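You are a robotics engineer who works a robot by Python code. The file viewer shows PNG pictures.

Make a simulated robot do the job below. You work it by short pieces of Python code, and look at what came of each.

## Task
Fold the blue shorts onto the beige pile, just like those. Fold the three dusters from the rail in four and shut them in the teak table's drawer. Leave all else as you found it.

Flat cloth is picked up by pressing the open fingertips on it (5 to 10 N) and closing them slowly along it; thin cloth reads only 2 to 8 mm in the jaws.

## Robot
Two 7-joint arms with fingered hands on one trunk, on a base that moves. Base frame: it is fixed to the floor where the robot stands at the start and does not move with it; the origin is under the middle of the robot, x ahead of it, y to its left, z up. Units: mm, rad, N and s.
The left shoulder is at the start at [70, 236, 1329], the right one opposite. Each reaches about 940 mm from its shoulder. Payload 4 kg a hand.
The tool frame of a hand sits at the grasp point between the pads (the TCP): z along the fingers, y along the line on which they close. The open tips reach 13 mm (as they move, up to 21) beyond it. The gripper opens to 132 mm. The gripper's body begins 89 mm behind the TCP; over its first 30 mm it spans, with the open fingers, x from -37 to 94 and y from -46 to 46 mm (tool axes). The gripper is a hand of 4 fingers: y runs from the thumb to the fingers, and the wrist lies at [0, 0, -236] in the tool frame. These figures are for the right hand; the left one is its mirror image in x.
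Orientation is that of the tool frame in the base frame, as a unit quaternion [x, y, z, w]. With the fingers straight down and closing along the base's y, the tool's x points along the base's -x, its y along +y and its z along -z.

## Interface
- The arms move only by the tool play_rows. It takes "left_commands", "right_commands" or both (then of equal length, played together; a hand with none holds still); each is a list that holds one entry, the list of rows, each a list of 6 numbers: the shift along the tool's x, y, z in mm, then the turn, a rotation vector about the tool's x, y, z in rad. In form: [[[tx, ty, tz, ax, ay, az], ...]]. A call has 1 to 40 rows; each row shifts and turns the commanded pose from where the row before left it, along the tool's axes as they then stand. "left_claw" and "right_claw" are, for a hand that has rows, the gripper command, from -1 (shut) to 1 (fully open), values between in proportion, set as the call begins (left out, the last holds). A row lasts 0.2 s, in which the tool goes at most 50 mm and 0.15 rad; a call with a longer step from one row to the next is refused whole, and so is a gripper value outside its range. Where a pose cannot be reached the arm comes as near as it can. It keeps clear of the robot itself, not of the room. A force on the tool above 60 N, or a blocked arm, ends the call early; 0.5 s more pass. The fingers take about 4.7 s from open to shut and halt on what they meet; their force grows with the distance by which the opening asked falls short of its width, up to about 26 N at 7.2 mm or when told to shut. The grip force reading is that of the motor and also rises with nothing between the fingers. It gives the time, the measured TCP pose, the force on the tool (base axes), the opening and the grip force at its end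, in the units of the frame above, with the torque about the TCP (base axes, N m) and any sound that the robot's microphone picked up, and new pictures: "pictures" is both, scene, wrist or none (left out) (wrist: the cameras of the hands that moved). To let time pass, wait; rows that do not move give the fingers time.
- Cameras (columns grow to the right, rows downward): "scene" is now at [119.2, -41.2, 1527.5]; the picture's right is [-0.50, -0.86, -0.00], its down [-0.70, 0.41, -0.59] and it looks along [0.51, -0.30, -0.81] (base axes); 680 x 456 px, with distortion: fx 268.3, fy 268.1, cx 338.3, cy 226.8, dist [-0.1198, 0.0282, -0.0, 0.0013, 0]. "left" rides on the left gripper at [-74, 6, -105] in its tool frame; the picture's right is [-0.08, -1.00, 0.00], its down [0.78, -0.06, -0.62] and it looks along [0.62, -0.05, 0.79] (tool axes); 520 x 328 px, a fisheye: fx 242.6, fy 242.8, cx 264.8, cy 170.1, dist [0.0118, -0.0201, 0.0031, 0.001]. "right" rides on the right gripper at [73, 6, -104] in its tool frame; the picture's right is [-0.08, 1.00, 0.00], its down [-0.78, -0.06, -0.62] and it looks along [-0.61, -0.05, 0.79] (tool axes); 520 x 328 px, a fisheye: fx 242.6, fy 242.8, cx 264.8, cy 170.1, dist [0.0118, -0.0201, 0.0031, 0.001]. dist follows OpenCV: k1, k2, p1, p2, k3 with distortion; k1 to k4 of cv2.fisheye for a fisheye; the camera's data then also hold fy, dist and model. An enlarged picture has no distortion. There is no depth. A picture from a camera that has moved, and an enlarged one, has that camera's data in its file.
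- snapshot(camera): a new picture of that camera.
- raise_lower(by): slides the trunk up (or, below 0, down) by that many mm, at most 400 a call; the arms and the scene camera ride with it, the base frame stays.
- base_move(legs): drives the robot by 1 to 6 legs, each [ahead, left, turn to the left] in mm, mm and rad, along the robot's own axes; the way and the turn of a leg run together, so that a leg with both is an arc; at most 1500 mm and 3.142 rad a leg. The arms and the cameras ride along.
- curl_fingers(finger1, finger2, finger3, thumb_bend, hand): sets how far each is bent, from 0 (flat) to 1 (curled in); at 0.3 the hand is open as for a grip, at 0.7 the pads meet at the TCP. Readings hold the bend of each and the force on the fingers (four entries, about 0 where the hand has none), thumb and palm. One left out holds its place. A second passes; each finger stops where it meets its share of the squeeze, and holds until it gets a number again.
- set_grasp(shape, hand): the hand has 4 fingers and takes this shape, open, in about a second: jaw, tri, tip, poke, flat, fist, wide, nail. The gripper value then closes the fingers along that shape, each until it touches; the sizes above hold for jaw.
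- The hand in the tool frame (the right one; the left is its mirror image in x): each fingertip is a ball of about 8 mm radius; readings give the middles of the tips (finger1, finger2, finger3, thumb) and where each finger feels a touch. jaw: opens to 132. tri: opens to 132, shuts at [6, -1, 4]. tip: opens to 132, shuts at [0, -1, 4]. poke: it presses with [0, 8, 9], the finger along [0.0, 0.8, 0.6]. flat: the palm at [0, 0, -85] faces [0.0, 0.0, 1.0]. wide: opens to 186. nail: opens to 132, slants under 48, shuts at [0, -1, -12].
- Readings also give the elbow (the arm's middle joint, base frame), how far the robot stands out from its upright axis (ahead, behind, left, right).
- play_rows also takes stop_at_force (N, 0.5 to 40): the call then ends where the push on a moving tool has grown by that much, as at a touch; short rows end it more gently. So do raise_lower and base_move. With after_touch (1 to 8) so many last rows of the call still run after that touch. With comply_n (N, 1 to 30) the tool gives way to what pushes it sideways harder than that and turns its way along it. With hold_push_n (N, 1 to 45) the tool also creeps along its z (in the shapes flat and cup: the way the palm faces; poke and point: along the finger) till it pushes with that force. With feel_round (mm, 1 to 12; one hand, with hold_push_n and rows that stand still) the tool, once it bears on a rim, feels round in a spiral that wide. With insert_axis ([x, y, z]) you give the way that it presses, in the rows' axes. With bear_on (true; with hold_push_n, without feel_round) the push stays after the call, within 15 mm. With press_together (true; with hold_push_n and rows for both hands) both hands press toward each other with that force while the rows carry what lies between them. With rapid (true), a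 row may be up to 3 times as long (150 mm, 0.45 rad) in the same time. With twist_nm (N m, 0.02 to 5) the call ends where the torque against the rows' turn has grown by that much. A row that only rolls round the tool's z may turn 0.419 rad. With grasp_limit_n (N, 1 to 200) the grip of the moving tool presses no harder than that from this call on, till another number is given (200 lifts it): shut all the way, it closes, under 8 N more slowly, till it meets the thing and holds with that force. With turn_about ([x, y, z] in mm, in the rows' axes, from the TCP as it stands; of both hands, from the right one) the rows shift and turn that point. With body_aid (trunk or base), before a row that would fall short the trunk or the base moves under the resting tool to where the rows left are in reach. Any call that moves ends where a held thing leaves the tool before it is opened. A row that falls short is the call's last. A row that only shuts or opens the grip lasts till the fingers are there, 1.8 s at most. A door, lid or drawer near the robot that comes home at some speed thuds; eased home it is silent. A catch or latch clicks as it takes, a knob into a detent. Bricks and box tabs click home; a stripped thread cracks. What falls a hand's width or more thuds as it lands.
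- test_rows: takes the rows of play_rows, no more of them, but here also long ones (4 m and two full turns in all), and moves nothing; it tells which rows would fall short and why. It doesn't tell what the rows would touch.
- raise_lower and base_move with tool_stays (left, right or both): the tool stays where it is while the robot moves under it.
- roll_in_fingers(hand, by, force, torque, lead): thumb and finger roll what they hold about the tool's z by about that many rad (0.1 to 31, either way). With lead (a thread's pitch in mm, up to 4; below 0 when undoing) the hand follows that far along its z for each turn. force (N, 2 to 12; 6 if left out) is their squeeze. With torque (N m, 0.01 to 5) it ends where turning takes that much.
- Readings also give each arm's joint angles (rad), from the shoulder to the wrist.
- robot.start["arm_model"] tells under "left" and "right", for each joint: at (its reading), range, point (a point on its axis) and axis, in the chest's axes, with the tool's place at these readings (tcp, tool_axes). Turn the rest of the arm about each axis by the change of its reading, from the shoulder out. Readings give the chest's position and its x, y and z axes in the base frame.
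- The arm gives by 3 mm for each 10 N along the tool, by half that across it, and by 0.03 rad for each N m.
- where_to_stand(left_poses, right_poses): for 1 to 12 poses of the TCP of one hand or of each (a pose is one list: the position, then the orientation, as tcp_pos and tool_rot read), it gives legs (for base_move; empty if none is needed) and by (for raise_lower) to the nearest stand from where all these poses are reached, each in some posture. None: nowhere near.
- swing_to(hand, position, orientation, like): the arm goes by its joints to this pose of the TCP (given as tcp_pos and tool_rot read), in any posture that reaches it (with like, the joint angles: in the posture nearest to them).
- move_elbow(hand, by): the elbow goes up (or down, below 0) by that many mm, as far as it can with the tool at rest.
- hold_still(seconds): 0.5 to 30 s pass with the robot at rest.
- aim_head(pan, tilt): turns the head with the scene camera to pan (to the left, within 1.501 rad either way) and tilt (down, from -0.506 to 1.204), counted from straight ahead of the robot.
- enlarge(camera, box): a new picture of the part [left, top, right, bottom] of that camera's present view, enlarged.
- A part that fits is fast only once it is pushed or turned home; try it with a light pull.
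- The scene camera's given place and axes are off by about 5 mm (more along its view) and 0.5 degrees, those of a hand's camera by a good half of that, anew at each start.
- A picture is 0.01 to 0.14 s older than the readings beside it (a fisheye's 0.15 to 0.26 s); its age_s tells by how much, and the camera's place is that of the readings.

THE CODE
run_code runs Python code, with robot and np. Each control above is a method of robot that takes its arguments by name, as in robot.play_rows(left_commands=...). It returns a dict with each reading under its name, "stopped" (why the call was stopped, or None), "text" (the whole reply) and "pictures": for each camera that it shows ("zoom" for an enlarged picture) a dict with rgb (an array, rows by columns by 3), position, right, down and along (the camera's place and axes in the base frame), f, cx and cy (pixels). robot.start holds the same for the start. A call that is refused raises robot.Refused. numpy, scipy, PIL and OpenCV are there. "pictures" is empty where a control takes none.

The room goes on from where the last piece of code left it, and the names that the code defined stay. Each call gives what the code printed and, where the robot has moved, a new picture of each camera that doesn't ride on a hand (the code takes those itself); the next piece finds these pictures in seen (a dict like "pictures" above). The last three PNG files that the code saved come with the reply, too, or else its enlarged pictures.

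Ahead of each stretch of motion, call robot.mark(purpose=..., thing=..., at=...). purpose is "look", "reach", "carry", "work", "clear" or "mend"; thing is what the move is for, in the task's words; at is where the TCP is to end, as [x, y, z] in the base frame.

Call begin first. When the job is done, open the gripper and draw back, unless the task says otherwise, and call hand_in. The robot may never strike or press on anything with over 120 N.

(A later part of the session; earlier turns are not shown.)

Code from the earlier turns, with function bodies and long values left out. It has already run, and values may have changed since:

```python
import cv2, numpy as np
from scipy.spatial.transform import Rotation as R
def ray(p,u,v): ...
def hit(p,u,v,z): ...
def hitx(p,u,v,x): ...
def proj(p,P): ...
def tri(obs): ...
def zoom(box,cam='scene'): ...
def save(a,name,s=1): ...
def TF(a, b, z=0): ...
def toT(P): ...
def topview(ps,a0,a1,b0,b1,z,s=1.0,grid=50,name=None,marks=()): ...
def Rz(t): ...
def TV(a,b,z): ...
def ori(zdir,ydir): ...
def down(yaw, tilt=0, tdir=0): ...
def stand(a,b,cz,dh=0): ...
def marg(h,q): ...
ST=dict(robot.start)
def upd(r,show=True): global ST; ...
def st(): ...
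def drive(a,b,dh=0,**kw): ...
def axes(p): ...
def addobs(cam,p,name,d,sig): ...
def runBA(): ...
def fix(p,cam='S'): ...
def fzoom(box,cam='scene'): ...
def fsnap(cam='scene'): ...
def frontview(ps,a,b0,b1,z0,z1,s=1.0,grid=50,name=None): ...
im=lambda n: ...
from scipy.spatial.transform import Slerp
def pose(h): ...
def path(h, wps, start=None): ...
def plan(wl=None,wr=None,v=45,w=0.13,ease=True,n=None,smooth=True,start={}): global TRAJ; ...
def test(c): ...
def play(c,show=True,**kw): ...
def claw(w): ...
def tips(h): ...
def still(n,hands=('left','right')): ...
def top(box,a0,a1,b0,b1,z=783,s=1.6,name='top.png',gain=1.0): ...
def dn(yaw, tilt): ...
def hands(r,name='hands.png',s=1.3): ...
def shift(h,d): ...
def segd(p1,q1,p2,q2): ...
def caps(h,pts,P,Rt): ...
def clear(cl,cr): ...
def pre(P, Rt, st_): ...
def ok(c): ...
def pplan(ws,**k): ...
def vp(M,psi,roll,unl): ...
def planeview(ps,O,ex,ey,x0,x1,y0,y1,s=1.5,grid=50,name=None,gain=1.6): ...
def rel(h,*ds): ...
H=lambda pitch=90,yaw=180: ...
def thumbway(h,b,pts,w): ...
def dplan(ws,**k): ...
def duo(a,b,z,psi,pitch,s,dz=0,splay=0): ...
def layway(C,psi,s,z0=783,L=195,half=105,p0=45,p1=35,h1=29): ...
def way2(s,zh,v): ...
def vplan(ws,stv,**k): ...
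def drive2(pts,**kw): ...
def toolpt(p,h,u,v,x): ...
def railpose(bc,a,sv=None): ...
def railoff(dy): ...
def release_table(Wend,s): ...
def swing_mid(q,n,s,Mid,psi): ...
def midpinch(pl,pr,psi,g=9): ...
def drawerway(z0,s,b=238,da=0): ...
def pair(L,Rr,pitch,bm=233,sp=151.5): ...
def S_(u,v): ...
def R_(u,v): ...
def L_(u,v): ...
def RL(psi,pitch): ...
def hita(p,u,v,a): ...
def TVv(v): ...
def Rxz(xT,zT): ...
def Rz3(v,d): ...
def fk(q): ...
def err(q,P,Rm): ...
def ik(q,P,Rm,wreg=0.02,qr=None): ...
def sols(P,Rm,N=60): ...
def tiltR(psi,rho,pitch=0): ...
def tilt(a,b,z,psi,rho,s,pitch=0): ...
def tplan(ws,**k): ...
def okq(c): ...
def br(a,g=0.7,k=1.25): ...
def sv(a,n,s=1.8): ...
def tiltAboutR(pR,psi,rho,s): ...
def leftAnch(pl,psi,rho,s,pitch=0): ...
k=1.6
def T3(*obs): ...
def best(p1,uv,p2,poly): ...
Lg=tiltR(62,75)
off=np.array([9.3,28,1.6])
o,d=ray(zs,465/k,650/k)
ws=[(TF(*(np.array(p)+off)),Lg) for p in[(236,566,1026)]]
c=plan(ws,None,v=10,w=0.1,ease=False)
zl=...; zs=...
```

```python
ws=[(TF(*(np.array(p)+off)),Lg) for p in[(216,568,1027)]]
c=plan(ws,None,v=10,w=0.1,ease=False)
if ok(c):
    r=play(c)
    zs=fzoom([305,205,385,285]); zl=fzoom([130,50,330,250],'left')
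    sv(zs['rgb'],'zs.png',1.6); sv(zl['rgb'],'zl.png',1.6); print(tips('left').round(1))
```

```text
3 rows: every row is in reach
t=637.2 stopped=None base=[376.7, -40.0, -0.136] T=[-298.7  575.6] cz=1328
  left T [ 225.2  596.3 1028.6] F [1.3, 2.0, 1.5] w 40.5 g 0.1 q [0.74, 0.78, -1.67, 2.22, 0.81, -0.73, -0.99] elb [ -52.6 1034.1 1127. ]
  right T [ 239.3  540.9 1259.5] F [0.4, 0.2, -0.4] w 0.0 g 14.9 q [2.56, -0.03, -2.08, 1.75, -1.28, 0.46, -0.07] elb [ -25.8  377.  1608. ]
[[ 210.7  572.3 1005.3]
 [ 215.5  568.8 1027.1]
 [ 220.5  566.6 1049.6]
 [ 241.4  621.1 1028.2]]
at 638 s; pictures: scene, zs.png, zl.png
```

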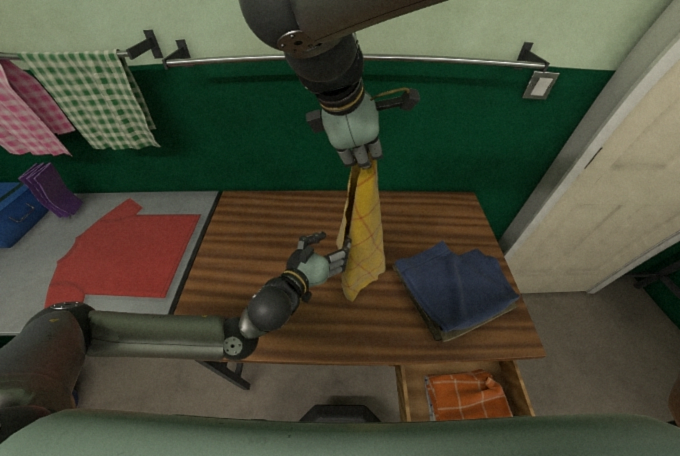

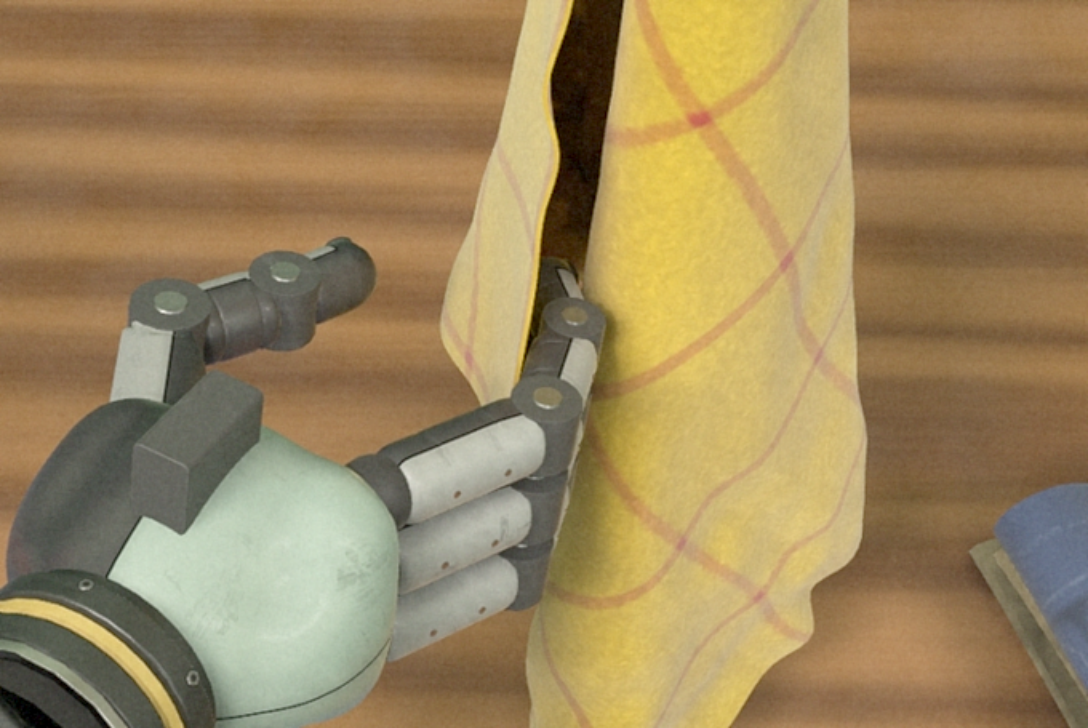

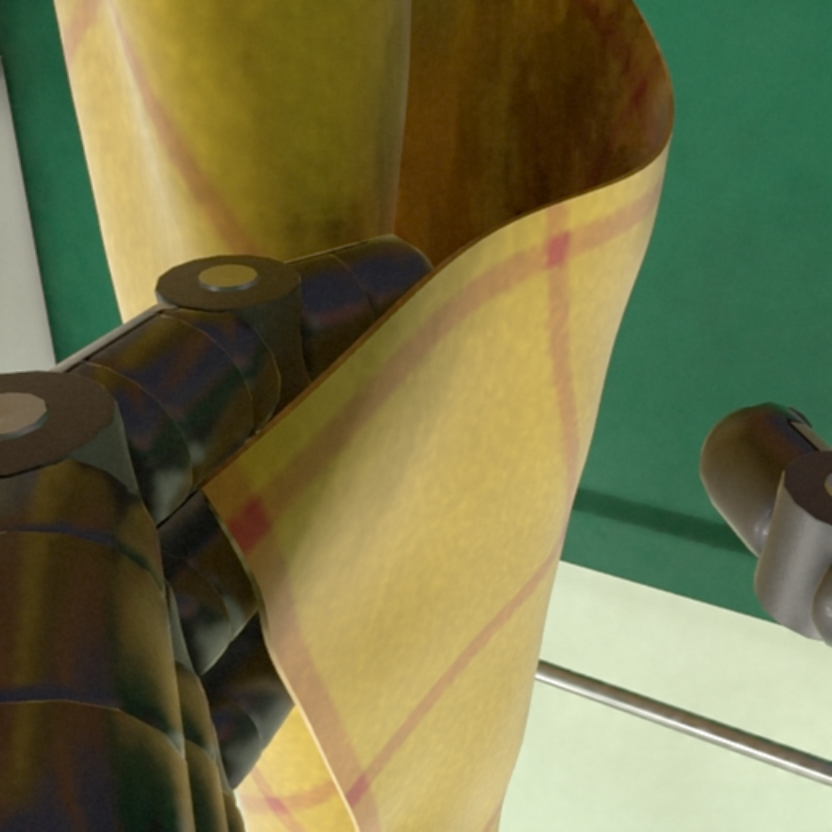

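```python
c=plan([(TF(214,592,1029),Lg)],None,n=7,ease=False); c['left_commands'][0]+=[[0.]*6]*3
if ok(c):
    r=play(c,left_claw=-1,grasp_limit_n=15)
    zs=fzoom([305,205,385,285]); zl=fzoom([170,70,350,250],'left')
    sv(zs['rgb'],'zs.png',1.6); sv(zl['rgb'],'zl.png',1.6); print(tips('left').round(1),ST['left_fingertips'])
    print('dist',np.linalg.norm(pose('left')[0]-pose('right')[0]))
```

```text
10 rows: every row is in reach
t=642.1 stopped=None base=[376.7, -40.0, -0.136] T=[-298.7  575.6] cz=1328
  left T [ 214.3  591.6 1029.6] F [1.4, 2.3, 1.5] w 0.0 g 13.1 q [0.71, 0.76, -1.67, 2.25, 0.88, -0.75, -1.08] elb [ -55.7 1026.4 1116.9]
  right T [ 239.5  540.8 1259.4] F [0.4, 0.0, -0.6] w 0.0 g 15.0 q [2.56, -0.03, -2.08, 1.75, -1.28, 0.46, -0.07] elb [ -25.8  377.  1608. ]
[[ 213.3  592.3 1005.6]
 [ 217.1  583.5 1027.9]
 [ 223.4  585.6 1049.4]
 [ 223.6  598.1 1027.6]] [[-23.5, 0.0, 5.1], [0.0, 5.9, 6.5], [22.0, 1.0, 5.3], [-0.6, -10.0, 5.5]]
dist 236.69926066635716
at 642 s; pictures: scene, zs.png, zl.png
```

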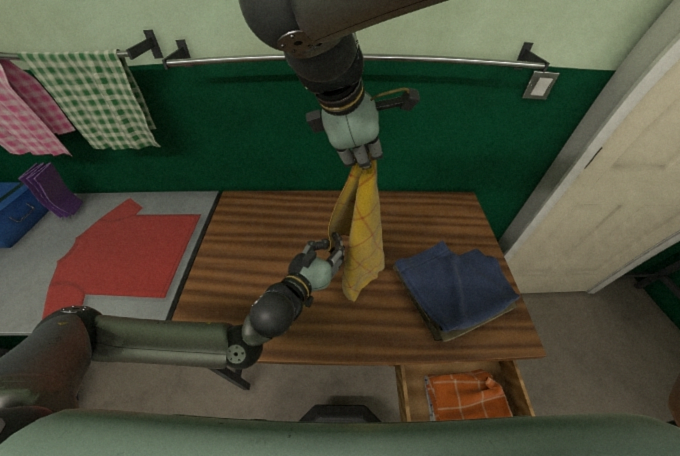

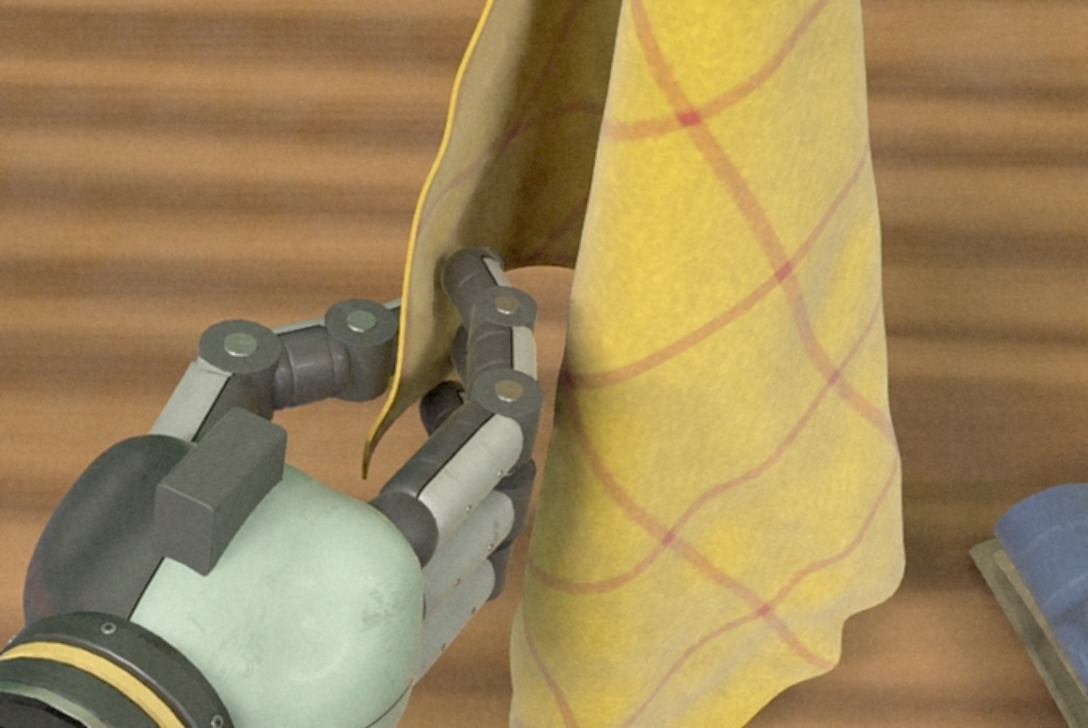

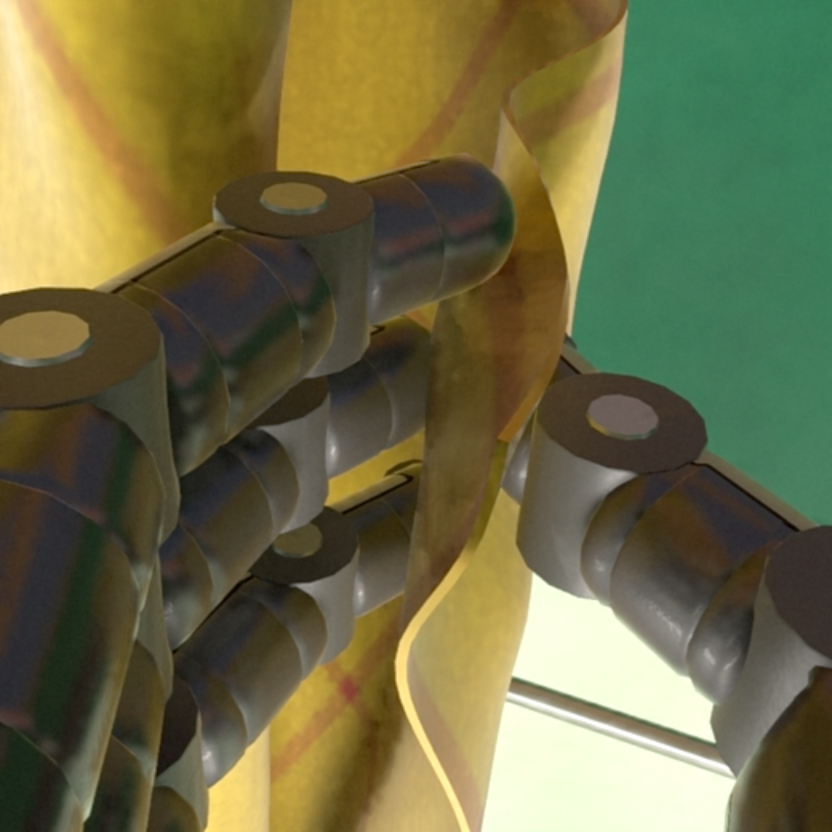

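```python
S=fsnap()
for uv in[(163,352),(220,192),(394,264),(440,342),(440,243)]: print(uv,toT(hit(S,*uv,783)).round(),toT(hit(S,*uv,840)).round())
def UV(C,psi,u,v=0): 
    p=np.radians(psi); return C[0]+u*np.cos(p)-v*np.sin(p), C[1]+u*np.sin(p)+v*np.cos(p)
def W(C,psi,u,h,pitch,s,v=0,dz=0): return duo(*UV(C,psi,u,v),783+h,psi,pitch,s,dz)
print([toT(x[0]).round() for x in W((260,690),42,-150,450,25,245)], np.abs(duo(0,0,0,42,25,200)[0][1]-RL(42,25)).max())
def spread(C,psi,pitch,h0,u0=-150):
    fin=W(C,psi,u0,h0,pitch,243)
    pl,pr=toT(pose('left')[0]),toT(pose('right')[0]); fl,fr=toT(fin[0][0]),toT(fin[1][0])
    wl=[];wr=[]
    sl=Slerp([0,1],R.from_matrix([pose('left')[1],fin[0][1]])); sr=Slerp([0,1],R.from_matrix([pose('right')[1],fin[1][1]]))
    for t in(0.25,0.5,0.75,1):
        r_=pr+(fr-pr)*t; d=(pl-pr)*(1-t)+(fl-fr)*t; d=d/np.linalg.norm(d)*(232+11*t**2)
        wl.append((TF(*(r_+d)),sl(t).as_matrix())); wr.append((TF(*r_),sr(t).as_matrix()))
    return wl,wr
lay=[(-110,412,25),(-40,398,25),(20,375,25),(80,290,25),(130,205,20),(45,178,22),(-20,125,26),(-58,70,30),(-78,28,32)]
for C,psi in(((260,690),42),((270,690),30),((290,690),35),((280,680),20)):
    wl,wr=spread(C,psi,28,445)
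    w=[W(C,psi,u,h,p,245) for u,h,p in lay]
    c=plan(wl+[x[0] for x in w],wr+[x[1] for x in w],v=45,w=0.14); print(C,psi,end=' '); ok(c)
```

```text
(163, 352) [  15. 1071.  783.] [   1. 1033.  840.]
(220, 192) [ 673. 1094.  783.] [ 609. 1055.  840.]
(394, 264) [318. 398. 783.] [282. 412. 840.]
(440, 342) [ 60. 300. 783.] [ 43. 321. 840.]
(440, 243) [407. 221. 783.] [363. 248. 840.]
[array([  67.,  681., 1233.]), array([ 230.,  499., 1233.])] 0.0
(260, 690) 42 30 rows: left hand would fall short: row 4, 5, 6, 7, 8, 9, 10, 11, 12, 13, 26, 27, 28, 30 (row 4: joint 4 at its end (1 is at the shoulder); short by 8.0 mm and 0.035 rad; another posture of the arm reaches the last pose; with body_aid the robot looks for a place from which the rows are in reach)
(270, 690) 30 30 rows: left hand would fall short: row 4, 5, 6, 7, 8, 9, 10, 11, 12, 25, 26, 27 (row 4: joint 4 at its end (1 is at the shoulder); short by 9.0 mm and 0.035 rad; another posture of the arm reaches the last pose; with body_aid the robot looks for a place from which the rows are in reach)
(290, 690) 35 30 rows: left hand would fall short: row 4, 5, 6, 7, 8, 9, 10, 11, 12, 26, 27, 28 (row 4: joint 4 at its end (1 is at the shoulder); short by 9.0 mm and 0.052 rad; another posture of the arm reaches the last pose; with body_aid the robot looks for a place from which the rows are in reach)
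(280, 680) 20 30 rows: left hand would fall short: row 4, 5, 6, 7, 8, 9, 10, 11, 12, 26, 27, 28 (row 4: joint 4 at its end (1 is at the shoulder); short by 3.0 mm and 0.017 rad; another posture of the arm reaches the last pose; with body_aid the robot looks for a place from which the rows are in reach)
at 644 s; pictures: scene
```

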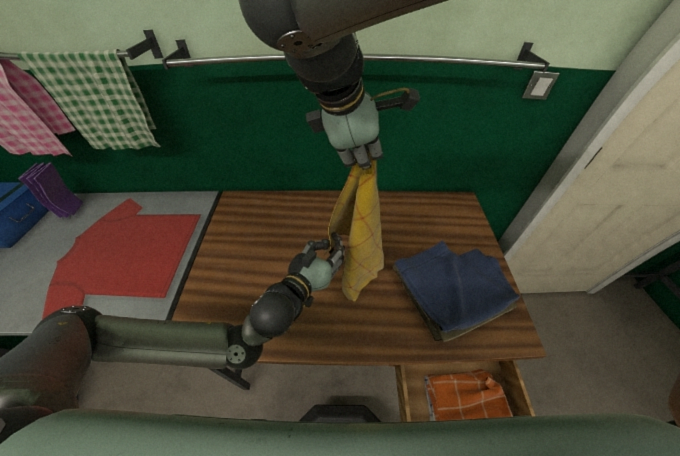

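```python
lay=[(-110,412,10),(-40,398,12),(20,375,15),(80,290,15),(130,205,15),(45,178,18),(-20,125,22),(-58,70,28),(-78,28,32)]
for C,psi,p0 in(((260,690),42,5),((290,680),42,5),((300,660),35,5),((320,670),42,10),((320,660),30,10),((300,650),20,10),((280,650),0,15),((270,670),-25,15),((260,680),-42,15)):
    wl,wr=spread(C,psi,p0,445)
    w=[W(C,psi,u,h,p,245) for u,h,p in lay]
    c=plan(wl+[x[0] for x in w],wr+[x[1] for x in w],v=45,w=0.14); g,t=okq(c); print(C,psi,len(c['left_commands'][0]),g,t[:170])
```

```text
(260, 690) 42 30 False left hand would fall short: row 4, 5, 6, 7, 8, 9, 10, 11, 27, 28, 29 (row 4: joint 4 at its end (1 is at the shoulder); short by 7.0 mm and 0.035 rad; another posture of 
(290, 680) 42 30 False left hand would fall short: row 5, 6, 7, 8, 9, 10, 11, 28, 29 (row 5: joint 4 at its end (1 is at the shoulder); short by 22.0 mm and 0.087 rad; another posture of the ar
(300, 660) 35 30 False left hand would fall short: row 5, 6, 7, 8, 9, 10, 11, 29, 30 (row 5: joint 4 at its end (1 is at the shoulder); short by 15.0 mm and 0.07 rad; another posture of the arm
(320, 670) 42 30 False left hand would fall short: row 5, 6, 7, 8 (row 5: joint 4, 5 at its end (1 is at the shoulder); short by 4.0 mm and 0.017 rad; another posture of the arm reaches the las
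(320, 660) 30 30 False left hand would fall short: row 6, 7, 8, 9 (row 6: joint 4, 5 at its end (1 is at the shoulder); short by 28.0 mm and 0.122 rad; another posture of the arm reaches the la
(300, 650) 20 31 False left hand would fall short: row 5, 6, 7, 8, 9, 10, 11, 12, 30, 31 (row 5: joint 4 at its end (1 is at the shoulder); short by 6.0 mm and 0.017 rad; another posture of the
(280, 650) 0 32 True every row is in reach
(270, 670) -25 34 True every row is in reach
(260, 680) -42 32 False right hand would fall short: row 31, 32 (row 31: joint 2, 5 at its end (1 is at the shoulder); short by 12.0 mm and 0.017 rad; the last pose is in reach with the trunk mo
at 644 s; pictures: scene
```

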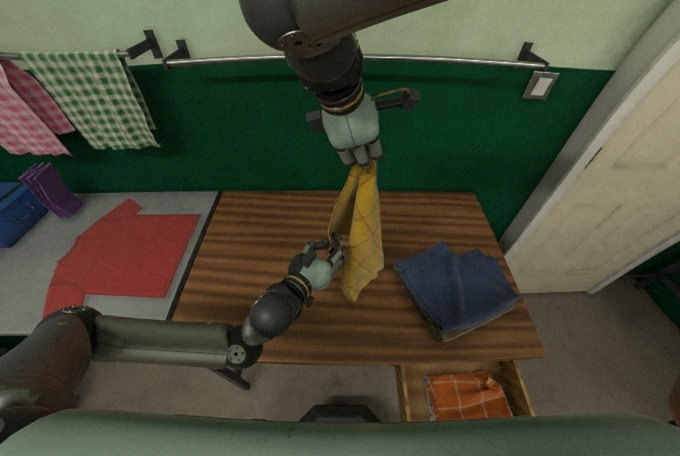

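```python
for C,psi in(((235,640),-30),((245,640),-30),((250,640),-25),((255,640),-33),((240,625),-25)):
    wl,wr=spread(C,psi,15,445)
    w=[W(C,psi,u,h,p,245) for u,h,p in lay]
    c=plan(wl+[x[0] for x in w],wr+[x[1] for x in w],v=48,w=0.145,ease=False); g,t=okq(c); print(C,psi,len(c['left_commands'][0]),g,t[:170])
    cp=duo(C[0],C[1],796,psi+90,0,151)
    q=lambda x:[float(v) for v in x[0]]+[float(v) for v in R.from_matrix(x[1]).as_quat()]
    print('   ',robot.where_to_stand(left_poses=[q(cp[0])],right_poses=[q(cp[1])])['text'][:200].replace('\n',' '))
```

```text
(235, 640) -30 32 True every row is in reach
    legs: [[75.0, 0.0, 0.0]] by: -100.0
(245, 640) -30 32 True every row is in reach
    legs: [[75.0, 0.0, 0.0]] by: -100.0
(250, 640) -25 32 True every row is in reach
    legs: [[75.0, 75.0, 0.0]] by: -100.0
(255, 640) -33 33 True every row is in reach
    legs: [[75.0, 75.0, 0.0]] by: -100.0
(240, 625) -25 32 True every row is in reach
    legs: [[75.0, 0.0, 0.0]] by: -100.0
at 644 s; pictures: scene
```

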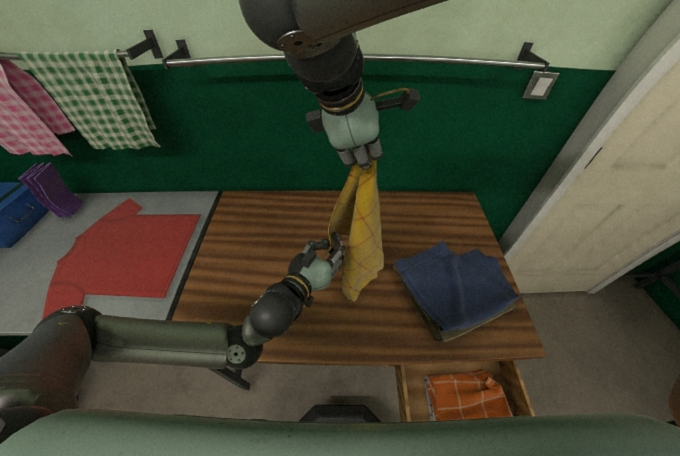

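```python
C=(238,635); psi=-32
wl,wr=spread(C,psi,15,450,-140)
c=plan(wl,wr,v=32,w=0.11)
d=np.linalg.norm(TRAJ['left'][0]-TRAJ['right'][0],axis=1); print(d.round())
if ok(c):
    robot.mark(purpose="mend",thing="yellow duster",at=[float(x) for x in wl[-1][0]])
    r=play(c); upd(robot.hold_still(seconds=1.0))
    PL=fsnap('left'); PR=fsnap('right'); save(np.hstack([br(PL['rgb'],0.8,1.1),br(PR['rgb'],0.8,1.1)]),'hands.png',1.3)
```

```text
[237. 237. 236. 234. 233. 233. 233. 233. 234. 235. 235. 234. 235. 236. 239. 241. 242. 243. 243. 243.]
19 rows: every row is in reach
t=648.1 stopped=None base=[376.7, -40.0, -0.136] T=[-298.7  575.6] cz=1328
  left T [ 183.1  811.7 1232.1] F [0.5, -0.9, 0.2] w 0.0 g 14.3 q [2.32, 0.96, -1.81, 2.09, -1.46, 0.42, -0.96] elb [ -61.  1077.2 1477.1]
  right T [  56.1  606.5 1233.2] F [2.0, 1.6, 0.1] w 0.0 g 15.1 q [2.57, 0.03, -1.72, 2.06, -1.2, 0.68, 1.03] elb [ -36.6  362.7 1618. ]
t=649.2 stopped=None base=[376.7, -40.0, -0.136] T=[-298.7  575.6] cz=1328
  left T [ 183.1  811.6 1232.3] F [0.4, -0.7, 0.0] w 0.0 g 14.9 q [2.32, 0.96, -1.81, 2.09, -1.46, 0.41, -0.96] elb [ -61.  1077.2 1477.1]
  right T [  55.1  606.7 1233.4] F [1.9, 1.2, -0.1] w 0.0 g 14.5 q [2.57, 0.03, -1.72, 2.06, -1.2, 0.68, 1.03] elb [ -36.5  361.6 1617.9]
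at 650 s; pictures: scene, hands.png
```

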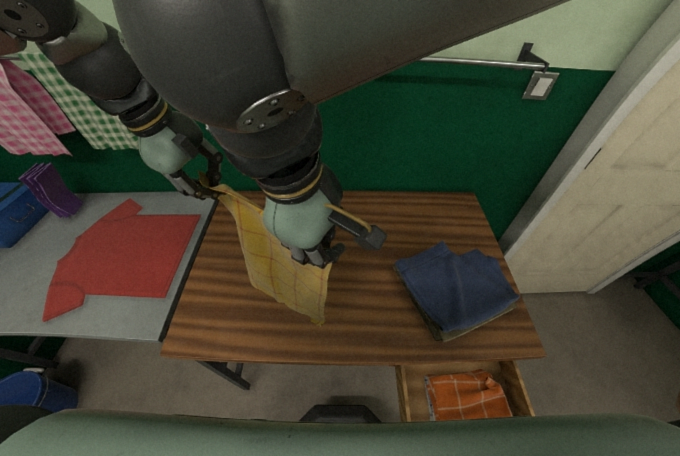

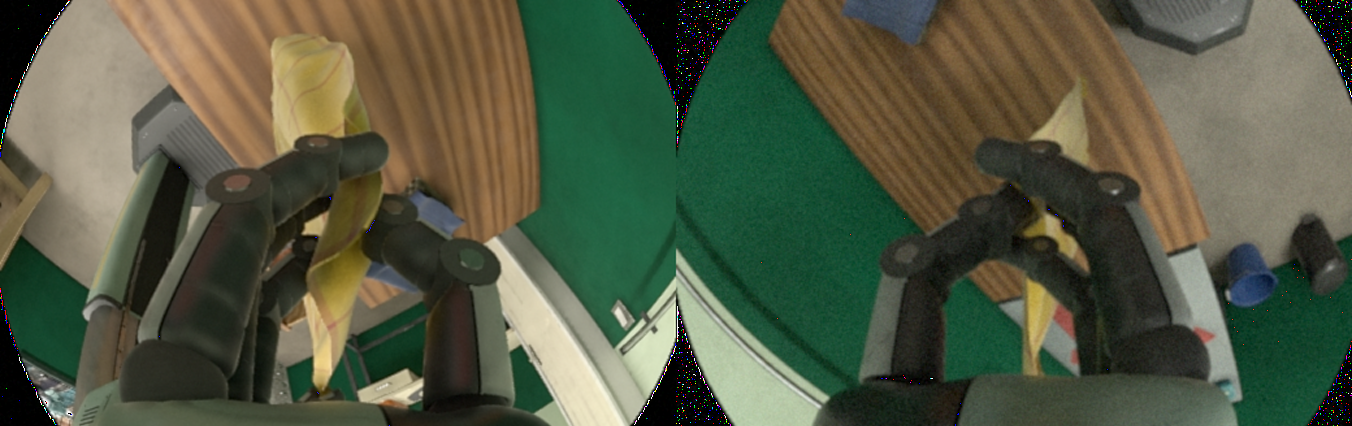

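```python
zs=fzoom([185,165,355,335]); zl=fzoom([170,10,340,200],'left'); zl2=fzoom([180,130,350,310],'left')
sv(zs['rgb'],'zs.png',1.6); sv(zl['rgb'],'zl.png',1.6); sv(zl2['rgb'],'zl2.png',1.6); print(ST['left_fingertips'],ST['right_fingertips'])
```

```text
[[-23.3, -7.7, 1.9], [-0.3, 7.6, 8.6], [23.9, -5.9, 3.2], [0.2, -6.4, 3.1]] [[22.7, -8.0, 1.6], [0.6, 11.8, 8.7], [-23.2, -8.6, -0.1], [0.2, -1.3, 1.8]]
at 651 s; pictures: zs.png, zl.png, zl2.png
```

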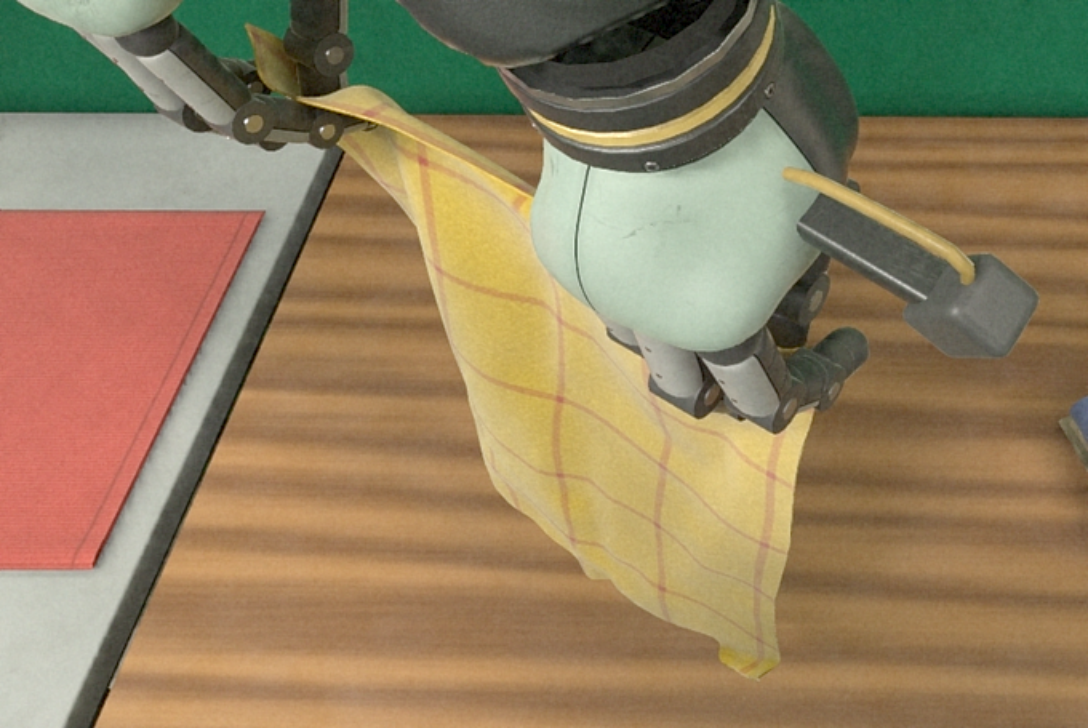

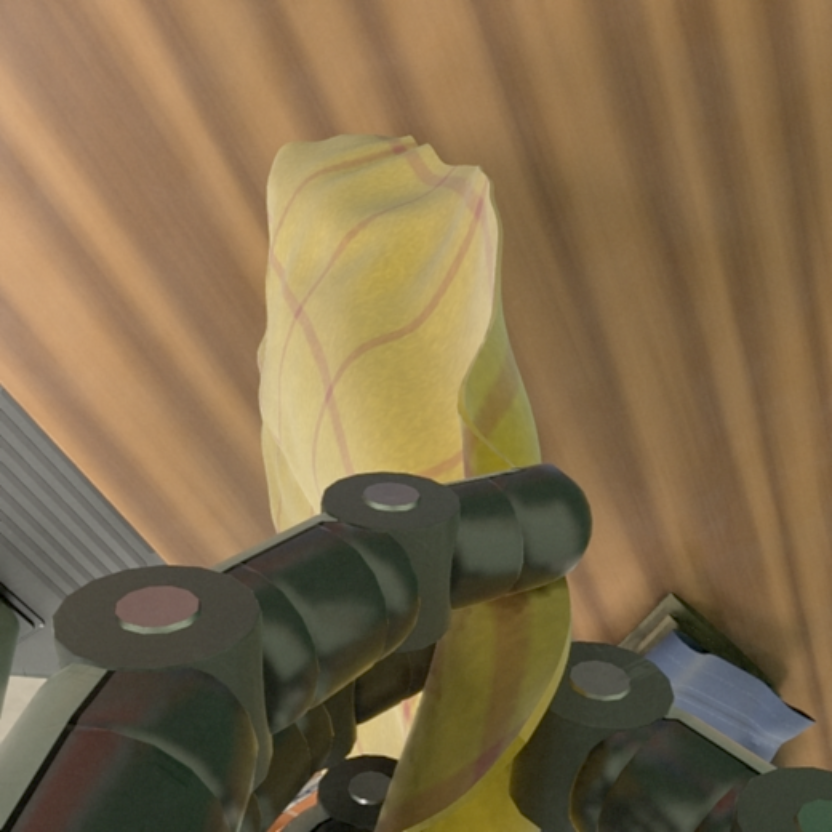

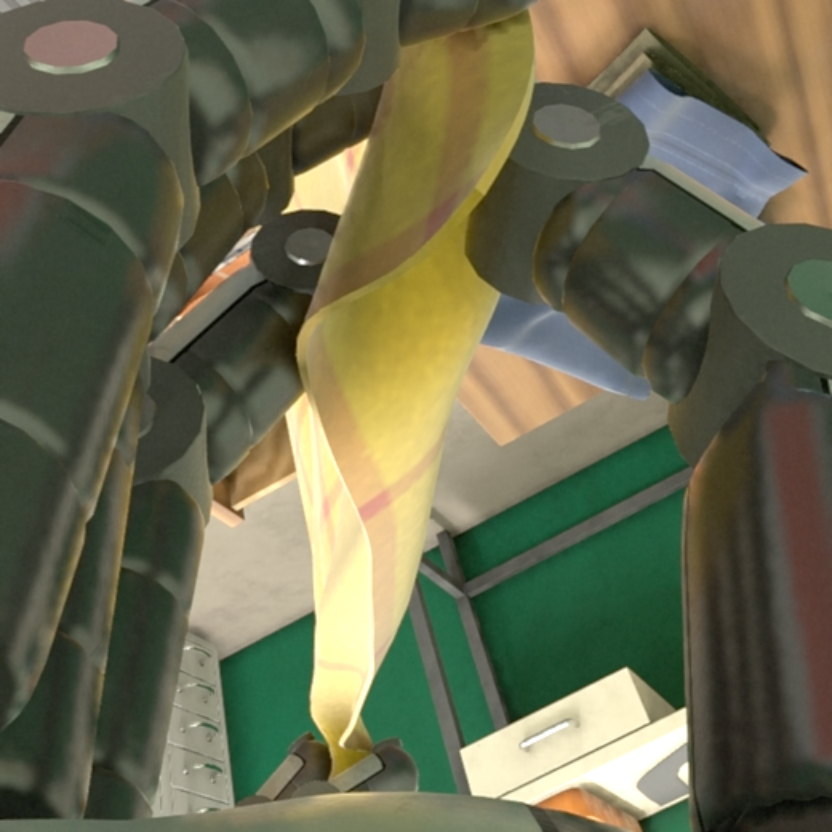

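```python
def toUV(P,C=C,psi=psi):
    t=toT(P); p=np.radians(psi); x,y=t[0]-C[0],t[1]-C[1]
    return np.array([x*np.cos(p)+y*np.sin(p),-x*np.sin(p)+y*np.cos(p),t[2]-783])
def onU(p,uv,u0):
    o,d=ray(p,uv[0]/k,uv[1]/k); a0=toUV(o)[0]; a1=toUV(o+d)[0]; return toUV(o+d*(u0-a0)/(a1-a0)).round()
for n,uv in dict(l2r1=(423,160),l2r2=(434,265),l2r3=(464,362),l3r2=(559,317),l3r3=(558,398),l3r4=(561,476),l3r5=(572,540),l4r3=(666,437),l4r4=(657,524),l4r5=(661,591),l5r2=(772,470),l5r3=(765,546),l5r4=(757,604),l5r5=(758,645),botR=(762,680),botL=(500,492),botM=(595,578)).items(): print(n,onU(zs,uv,-137))
print('cornerN',T3((zs,247,24),(zl2,305,330)), toUV(pose('left')[0]),toUV(pose('right')[0]))
```

```text
l2r1 [-137.   53.  446.]
l2r2 [-137.   79.  364.]
l2r3 [-137.   90.  277.]
l3r2 [-137.   -4.  381.]
l3r3 [-137.   17.  302.]
l3r4 [-137.   41.  203.]
l3r5 [-137.   56.  107.]
l4r3 [-137.  -54.  328.]
l4r4 [-137.  -32.  221.]
l4r5 [-137.  -19.  121.]
l5r2 [-137. -114.  354.]
l5r3 [-137. -106.  276.]
l5r4 [-137.  -96.  197.]
l5r5 [-137.  -92.  136.]
botR [-137.  -91.   79.]
botL [-137.  118.  109.]
botM [-137.   46.   62.]
cornerN (array([ 173.7,  820.8, 1270.9]), [7.7, 7.7]) [-140.2  120.7  449.3] [-140.1 -120.9  450.4]
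at 651 s; pictures: none, as the robot has not moved
```

```python
PRs=fsnap('right'); X,res=tri([(zs,762/k,680/k),(PRs,309,60)]); print('botR',toUV(X).round(),res)
def W2(u,h,pitch,s=243,v=0,dl=0,dz=0,yl=0,yr=0):
    # dl: left hand shifted along u; dz: left hand lower by dz; yl, yr: extra yaw of each hand
    sb=np.sqrt(s*s-dl*dl-dz*dz)
    return (TF(*UV(C,psi,u+dl,v+sb/2),783+h-dz),Rz(np.radians(yl))@RL(psi,pitch)),(TF(*UV(C,psi,u,v-sb/2),783+h),Rz(np.radians(yr))@RL(psi,pitch))
def wplan(ws,**kw): return plan([x[0] for x in ws],[x[1] for x in ws],**kw)
c=wplan([W2(-140,448,12,243,dz=22,yl=20)],v=12,w=0.08)
if ok(c):
    r=play(c); upd(robot.hold_still(seconds=1.0),False)
    zs=fzoom([185,165,355,335]); zl=fzoom([170,10,340,200],'left'); zr=fzoom([190,10,360,200],'right')
    sv(zs['rgb'],'zs.png',1.6); sv(zl['rgb'],'zl.png',1.6); sv(zr['rgb'],'zr.png',1.6)
```

```text
botR [-118.  -74.    9.] [0.4, 0.4]
7 rows: every row is in reach
t=652.8 stopped=None base=[376.7, -40.0, -0.136] T=[-298.7  575.6] cz=1328
  left T [ 183.7  812.8 1210.1] F [0.1, -1.5, 0.2] w 0.0 g 14.9 q [2.47, 0.84, -2.07, 2.12, -1.33, 0.41, -0.55] elb [ -62.2 1051.8 1516. ]
  right T [  55.9  607.8 1230.8] F [2.2, 0.8, -0.4] w 0.0 g 14.9 q [2.54, 0.06, -1.73, 2.06, -1.18, 0.69, 1.01] elb [ -27.9  350.7 1612.1]
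at 654 s; pictures: scene, zs.png, zl.png, zr.png
```

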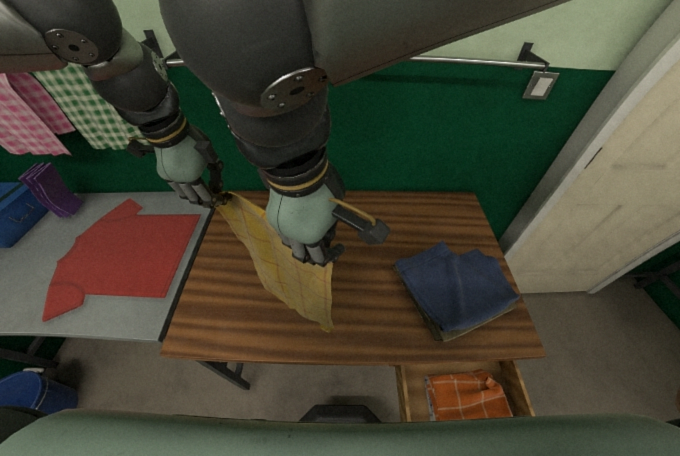

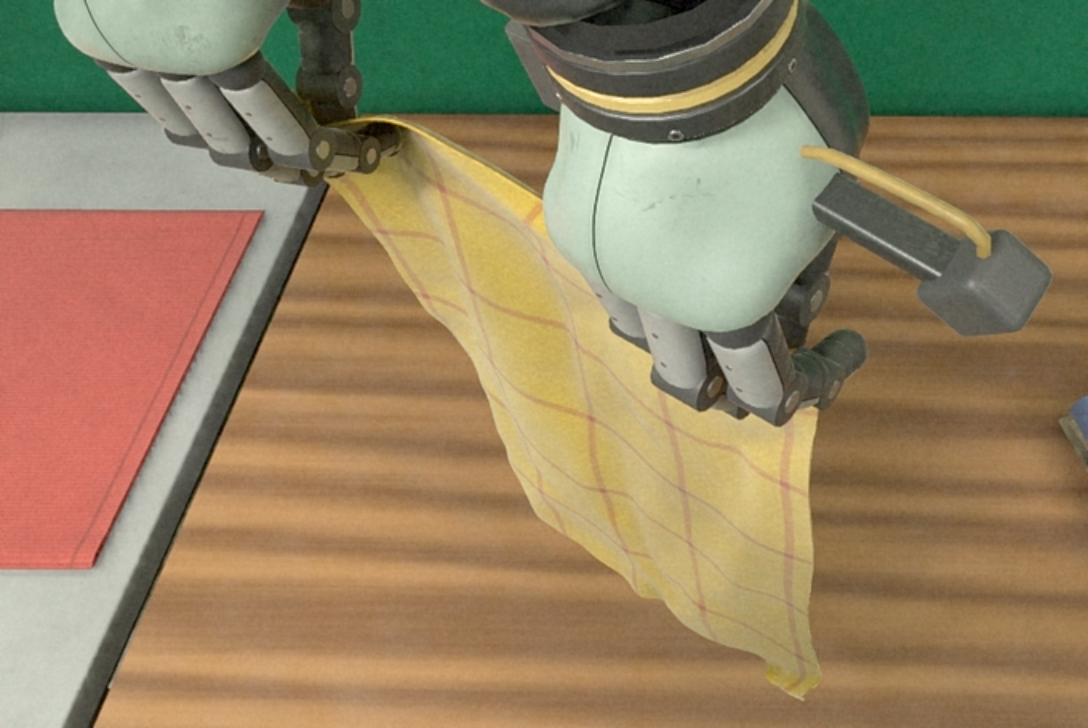

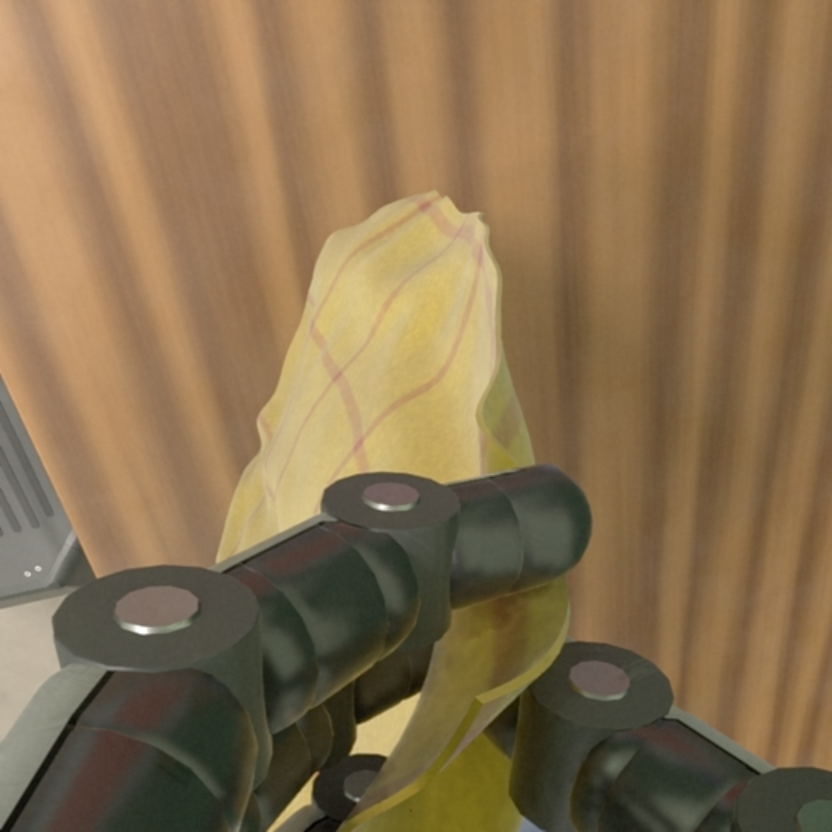

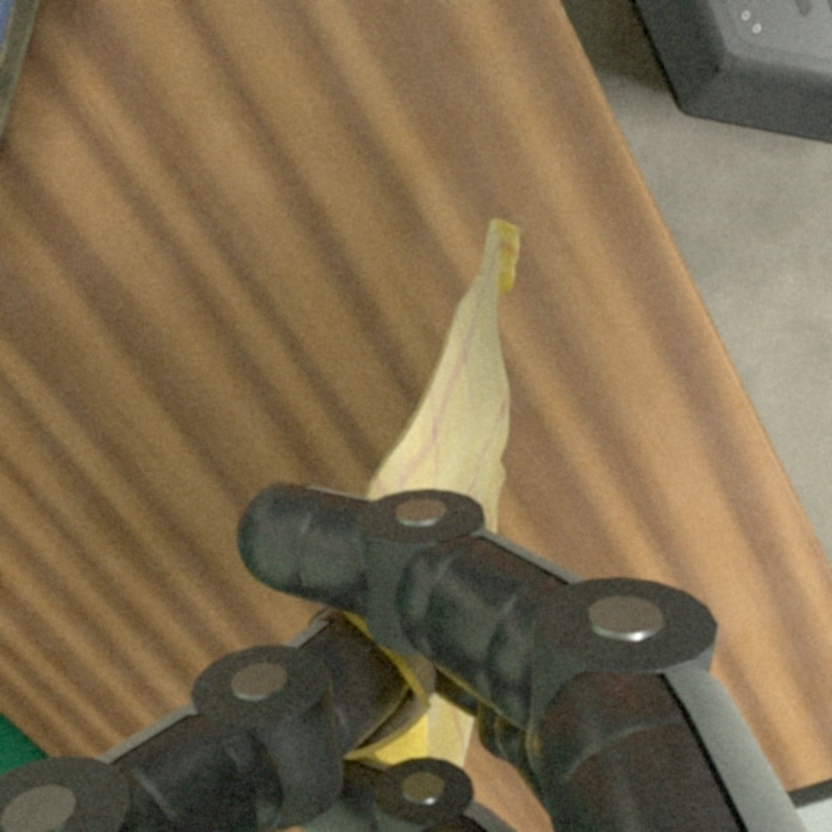

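```python
def U3(*obs):
    X,res=tri([(p,u/k,v/k) for p,u,v in obs]); return toUV(X).round(),res
print('botR',U3((zs,803,698),(zr,512,224)))
print('line2 row5',U3((zs,545,495),(zl,427,205)),U3((zs,537,475),(zl,427,205)))
print('line3',U3((zs,592,418),(zl,315,330)),U3((zs,603,492),(zl,315,330)),U3((zs,628,552),(zl,315,330)))
zs2=fzoom([235,255,345,340]); sv(zs2['rgb'],'zs2.png',1.6)
```

```text
botR (array([-134., -120.,   86.]), [0.0, 0.0])
line2 row5 (array([-83., 151.,  -1.]), [6.9, 6.9]) (array([-85., 153.,  27.]), [3.5, 3.5])
line3 (array([-104.,   90.,  144.]), [29.4, 29.4]) (array([-106.,   80.,   75.]), [16.7, 16.7]) (array([-102.,   67.,    2.]), [9.3, 9.3])
at 654 s; pictures: zs2.png
```

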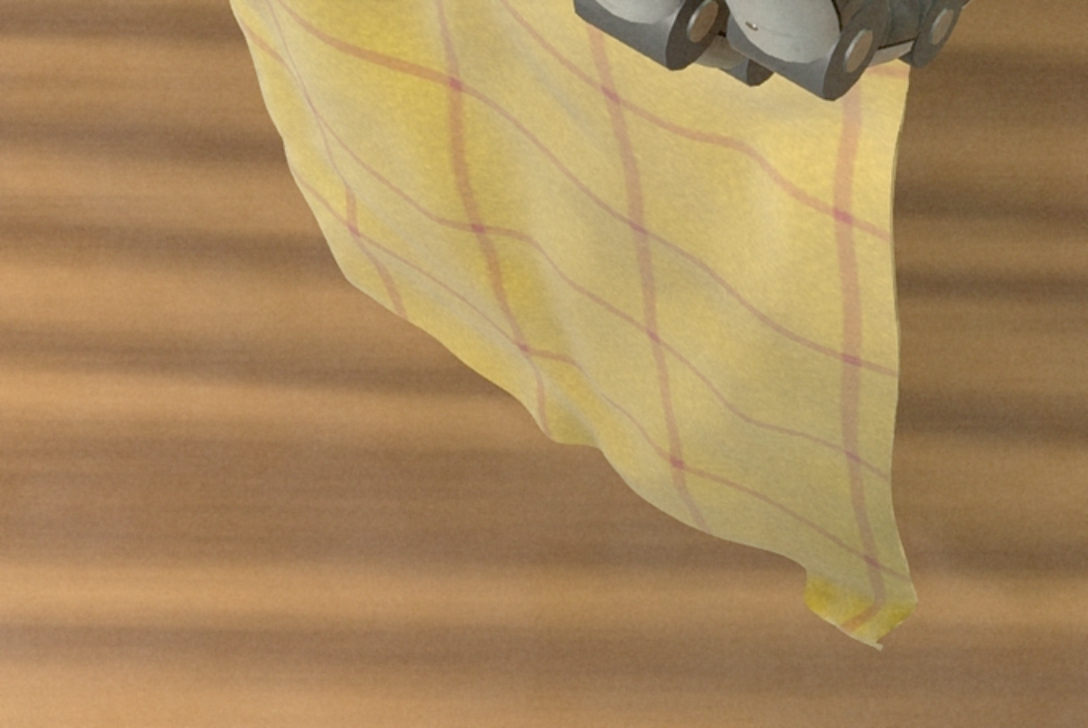

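```python
c=wplan([W2(-150,425,12,243,dz=38,yl=20)],v=14,w=0.08)
if ok(c):
    r=play(c); upd(robot.hold_still(seconds=1.0),False)
    zs=fzoom([190,185,360,355]); zl=fzoom([170,10,340,200],'left'); zr=fzoom([190,10,360,200],'right')
    sv(zs['rgb'],'zs.png',1.6); sv(zl['rgb'],'zl.png',1.6); sv(zr['rgb'],'zr.png',1.6)
```

```text
5 rows: every row is in reach
t=655.1 stopped=None base=[376.7, -40.0, -0.136] T=[-298.7  575.6] cz=1328
  left T [ 174.   815.2 1169.5] F [0.5, -0.6, 0.5] w 0.0 g 15.5 q [2.45, 0.86, -2.15, 2.2, -1.24, 0.32, -0.5] elb [ -62.4 1057.9 1507. ]
  right T [  46.8  612.  1207.6] F [2.1, 0.8, -0.7] w 0.0 g 14.9 q [2.5, 0.03, -1.72, 2.09, -1.16, 0.64, 1.08] elb [ -17.2  360.  1604.1]
at 656 s; pictures: scene, zs.png, zl.png, zr.png
```

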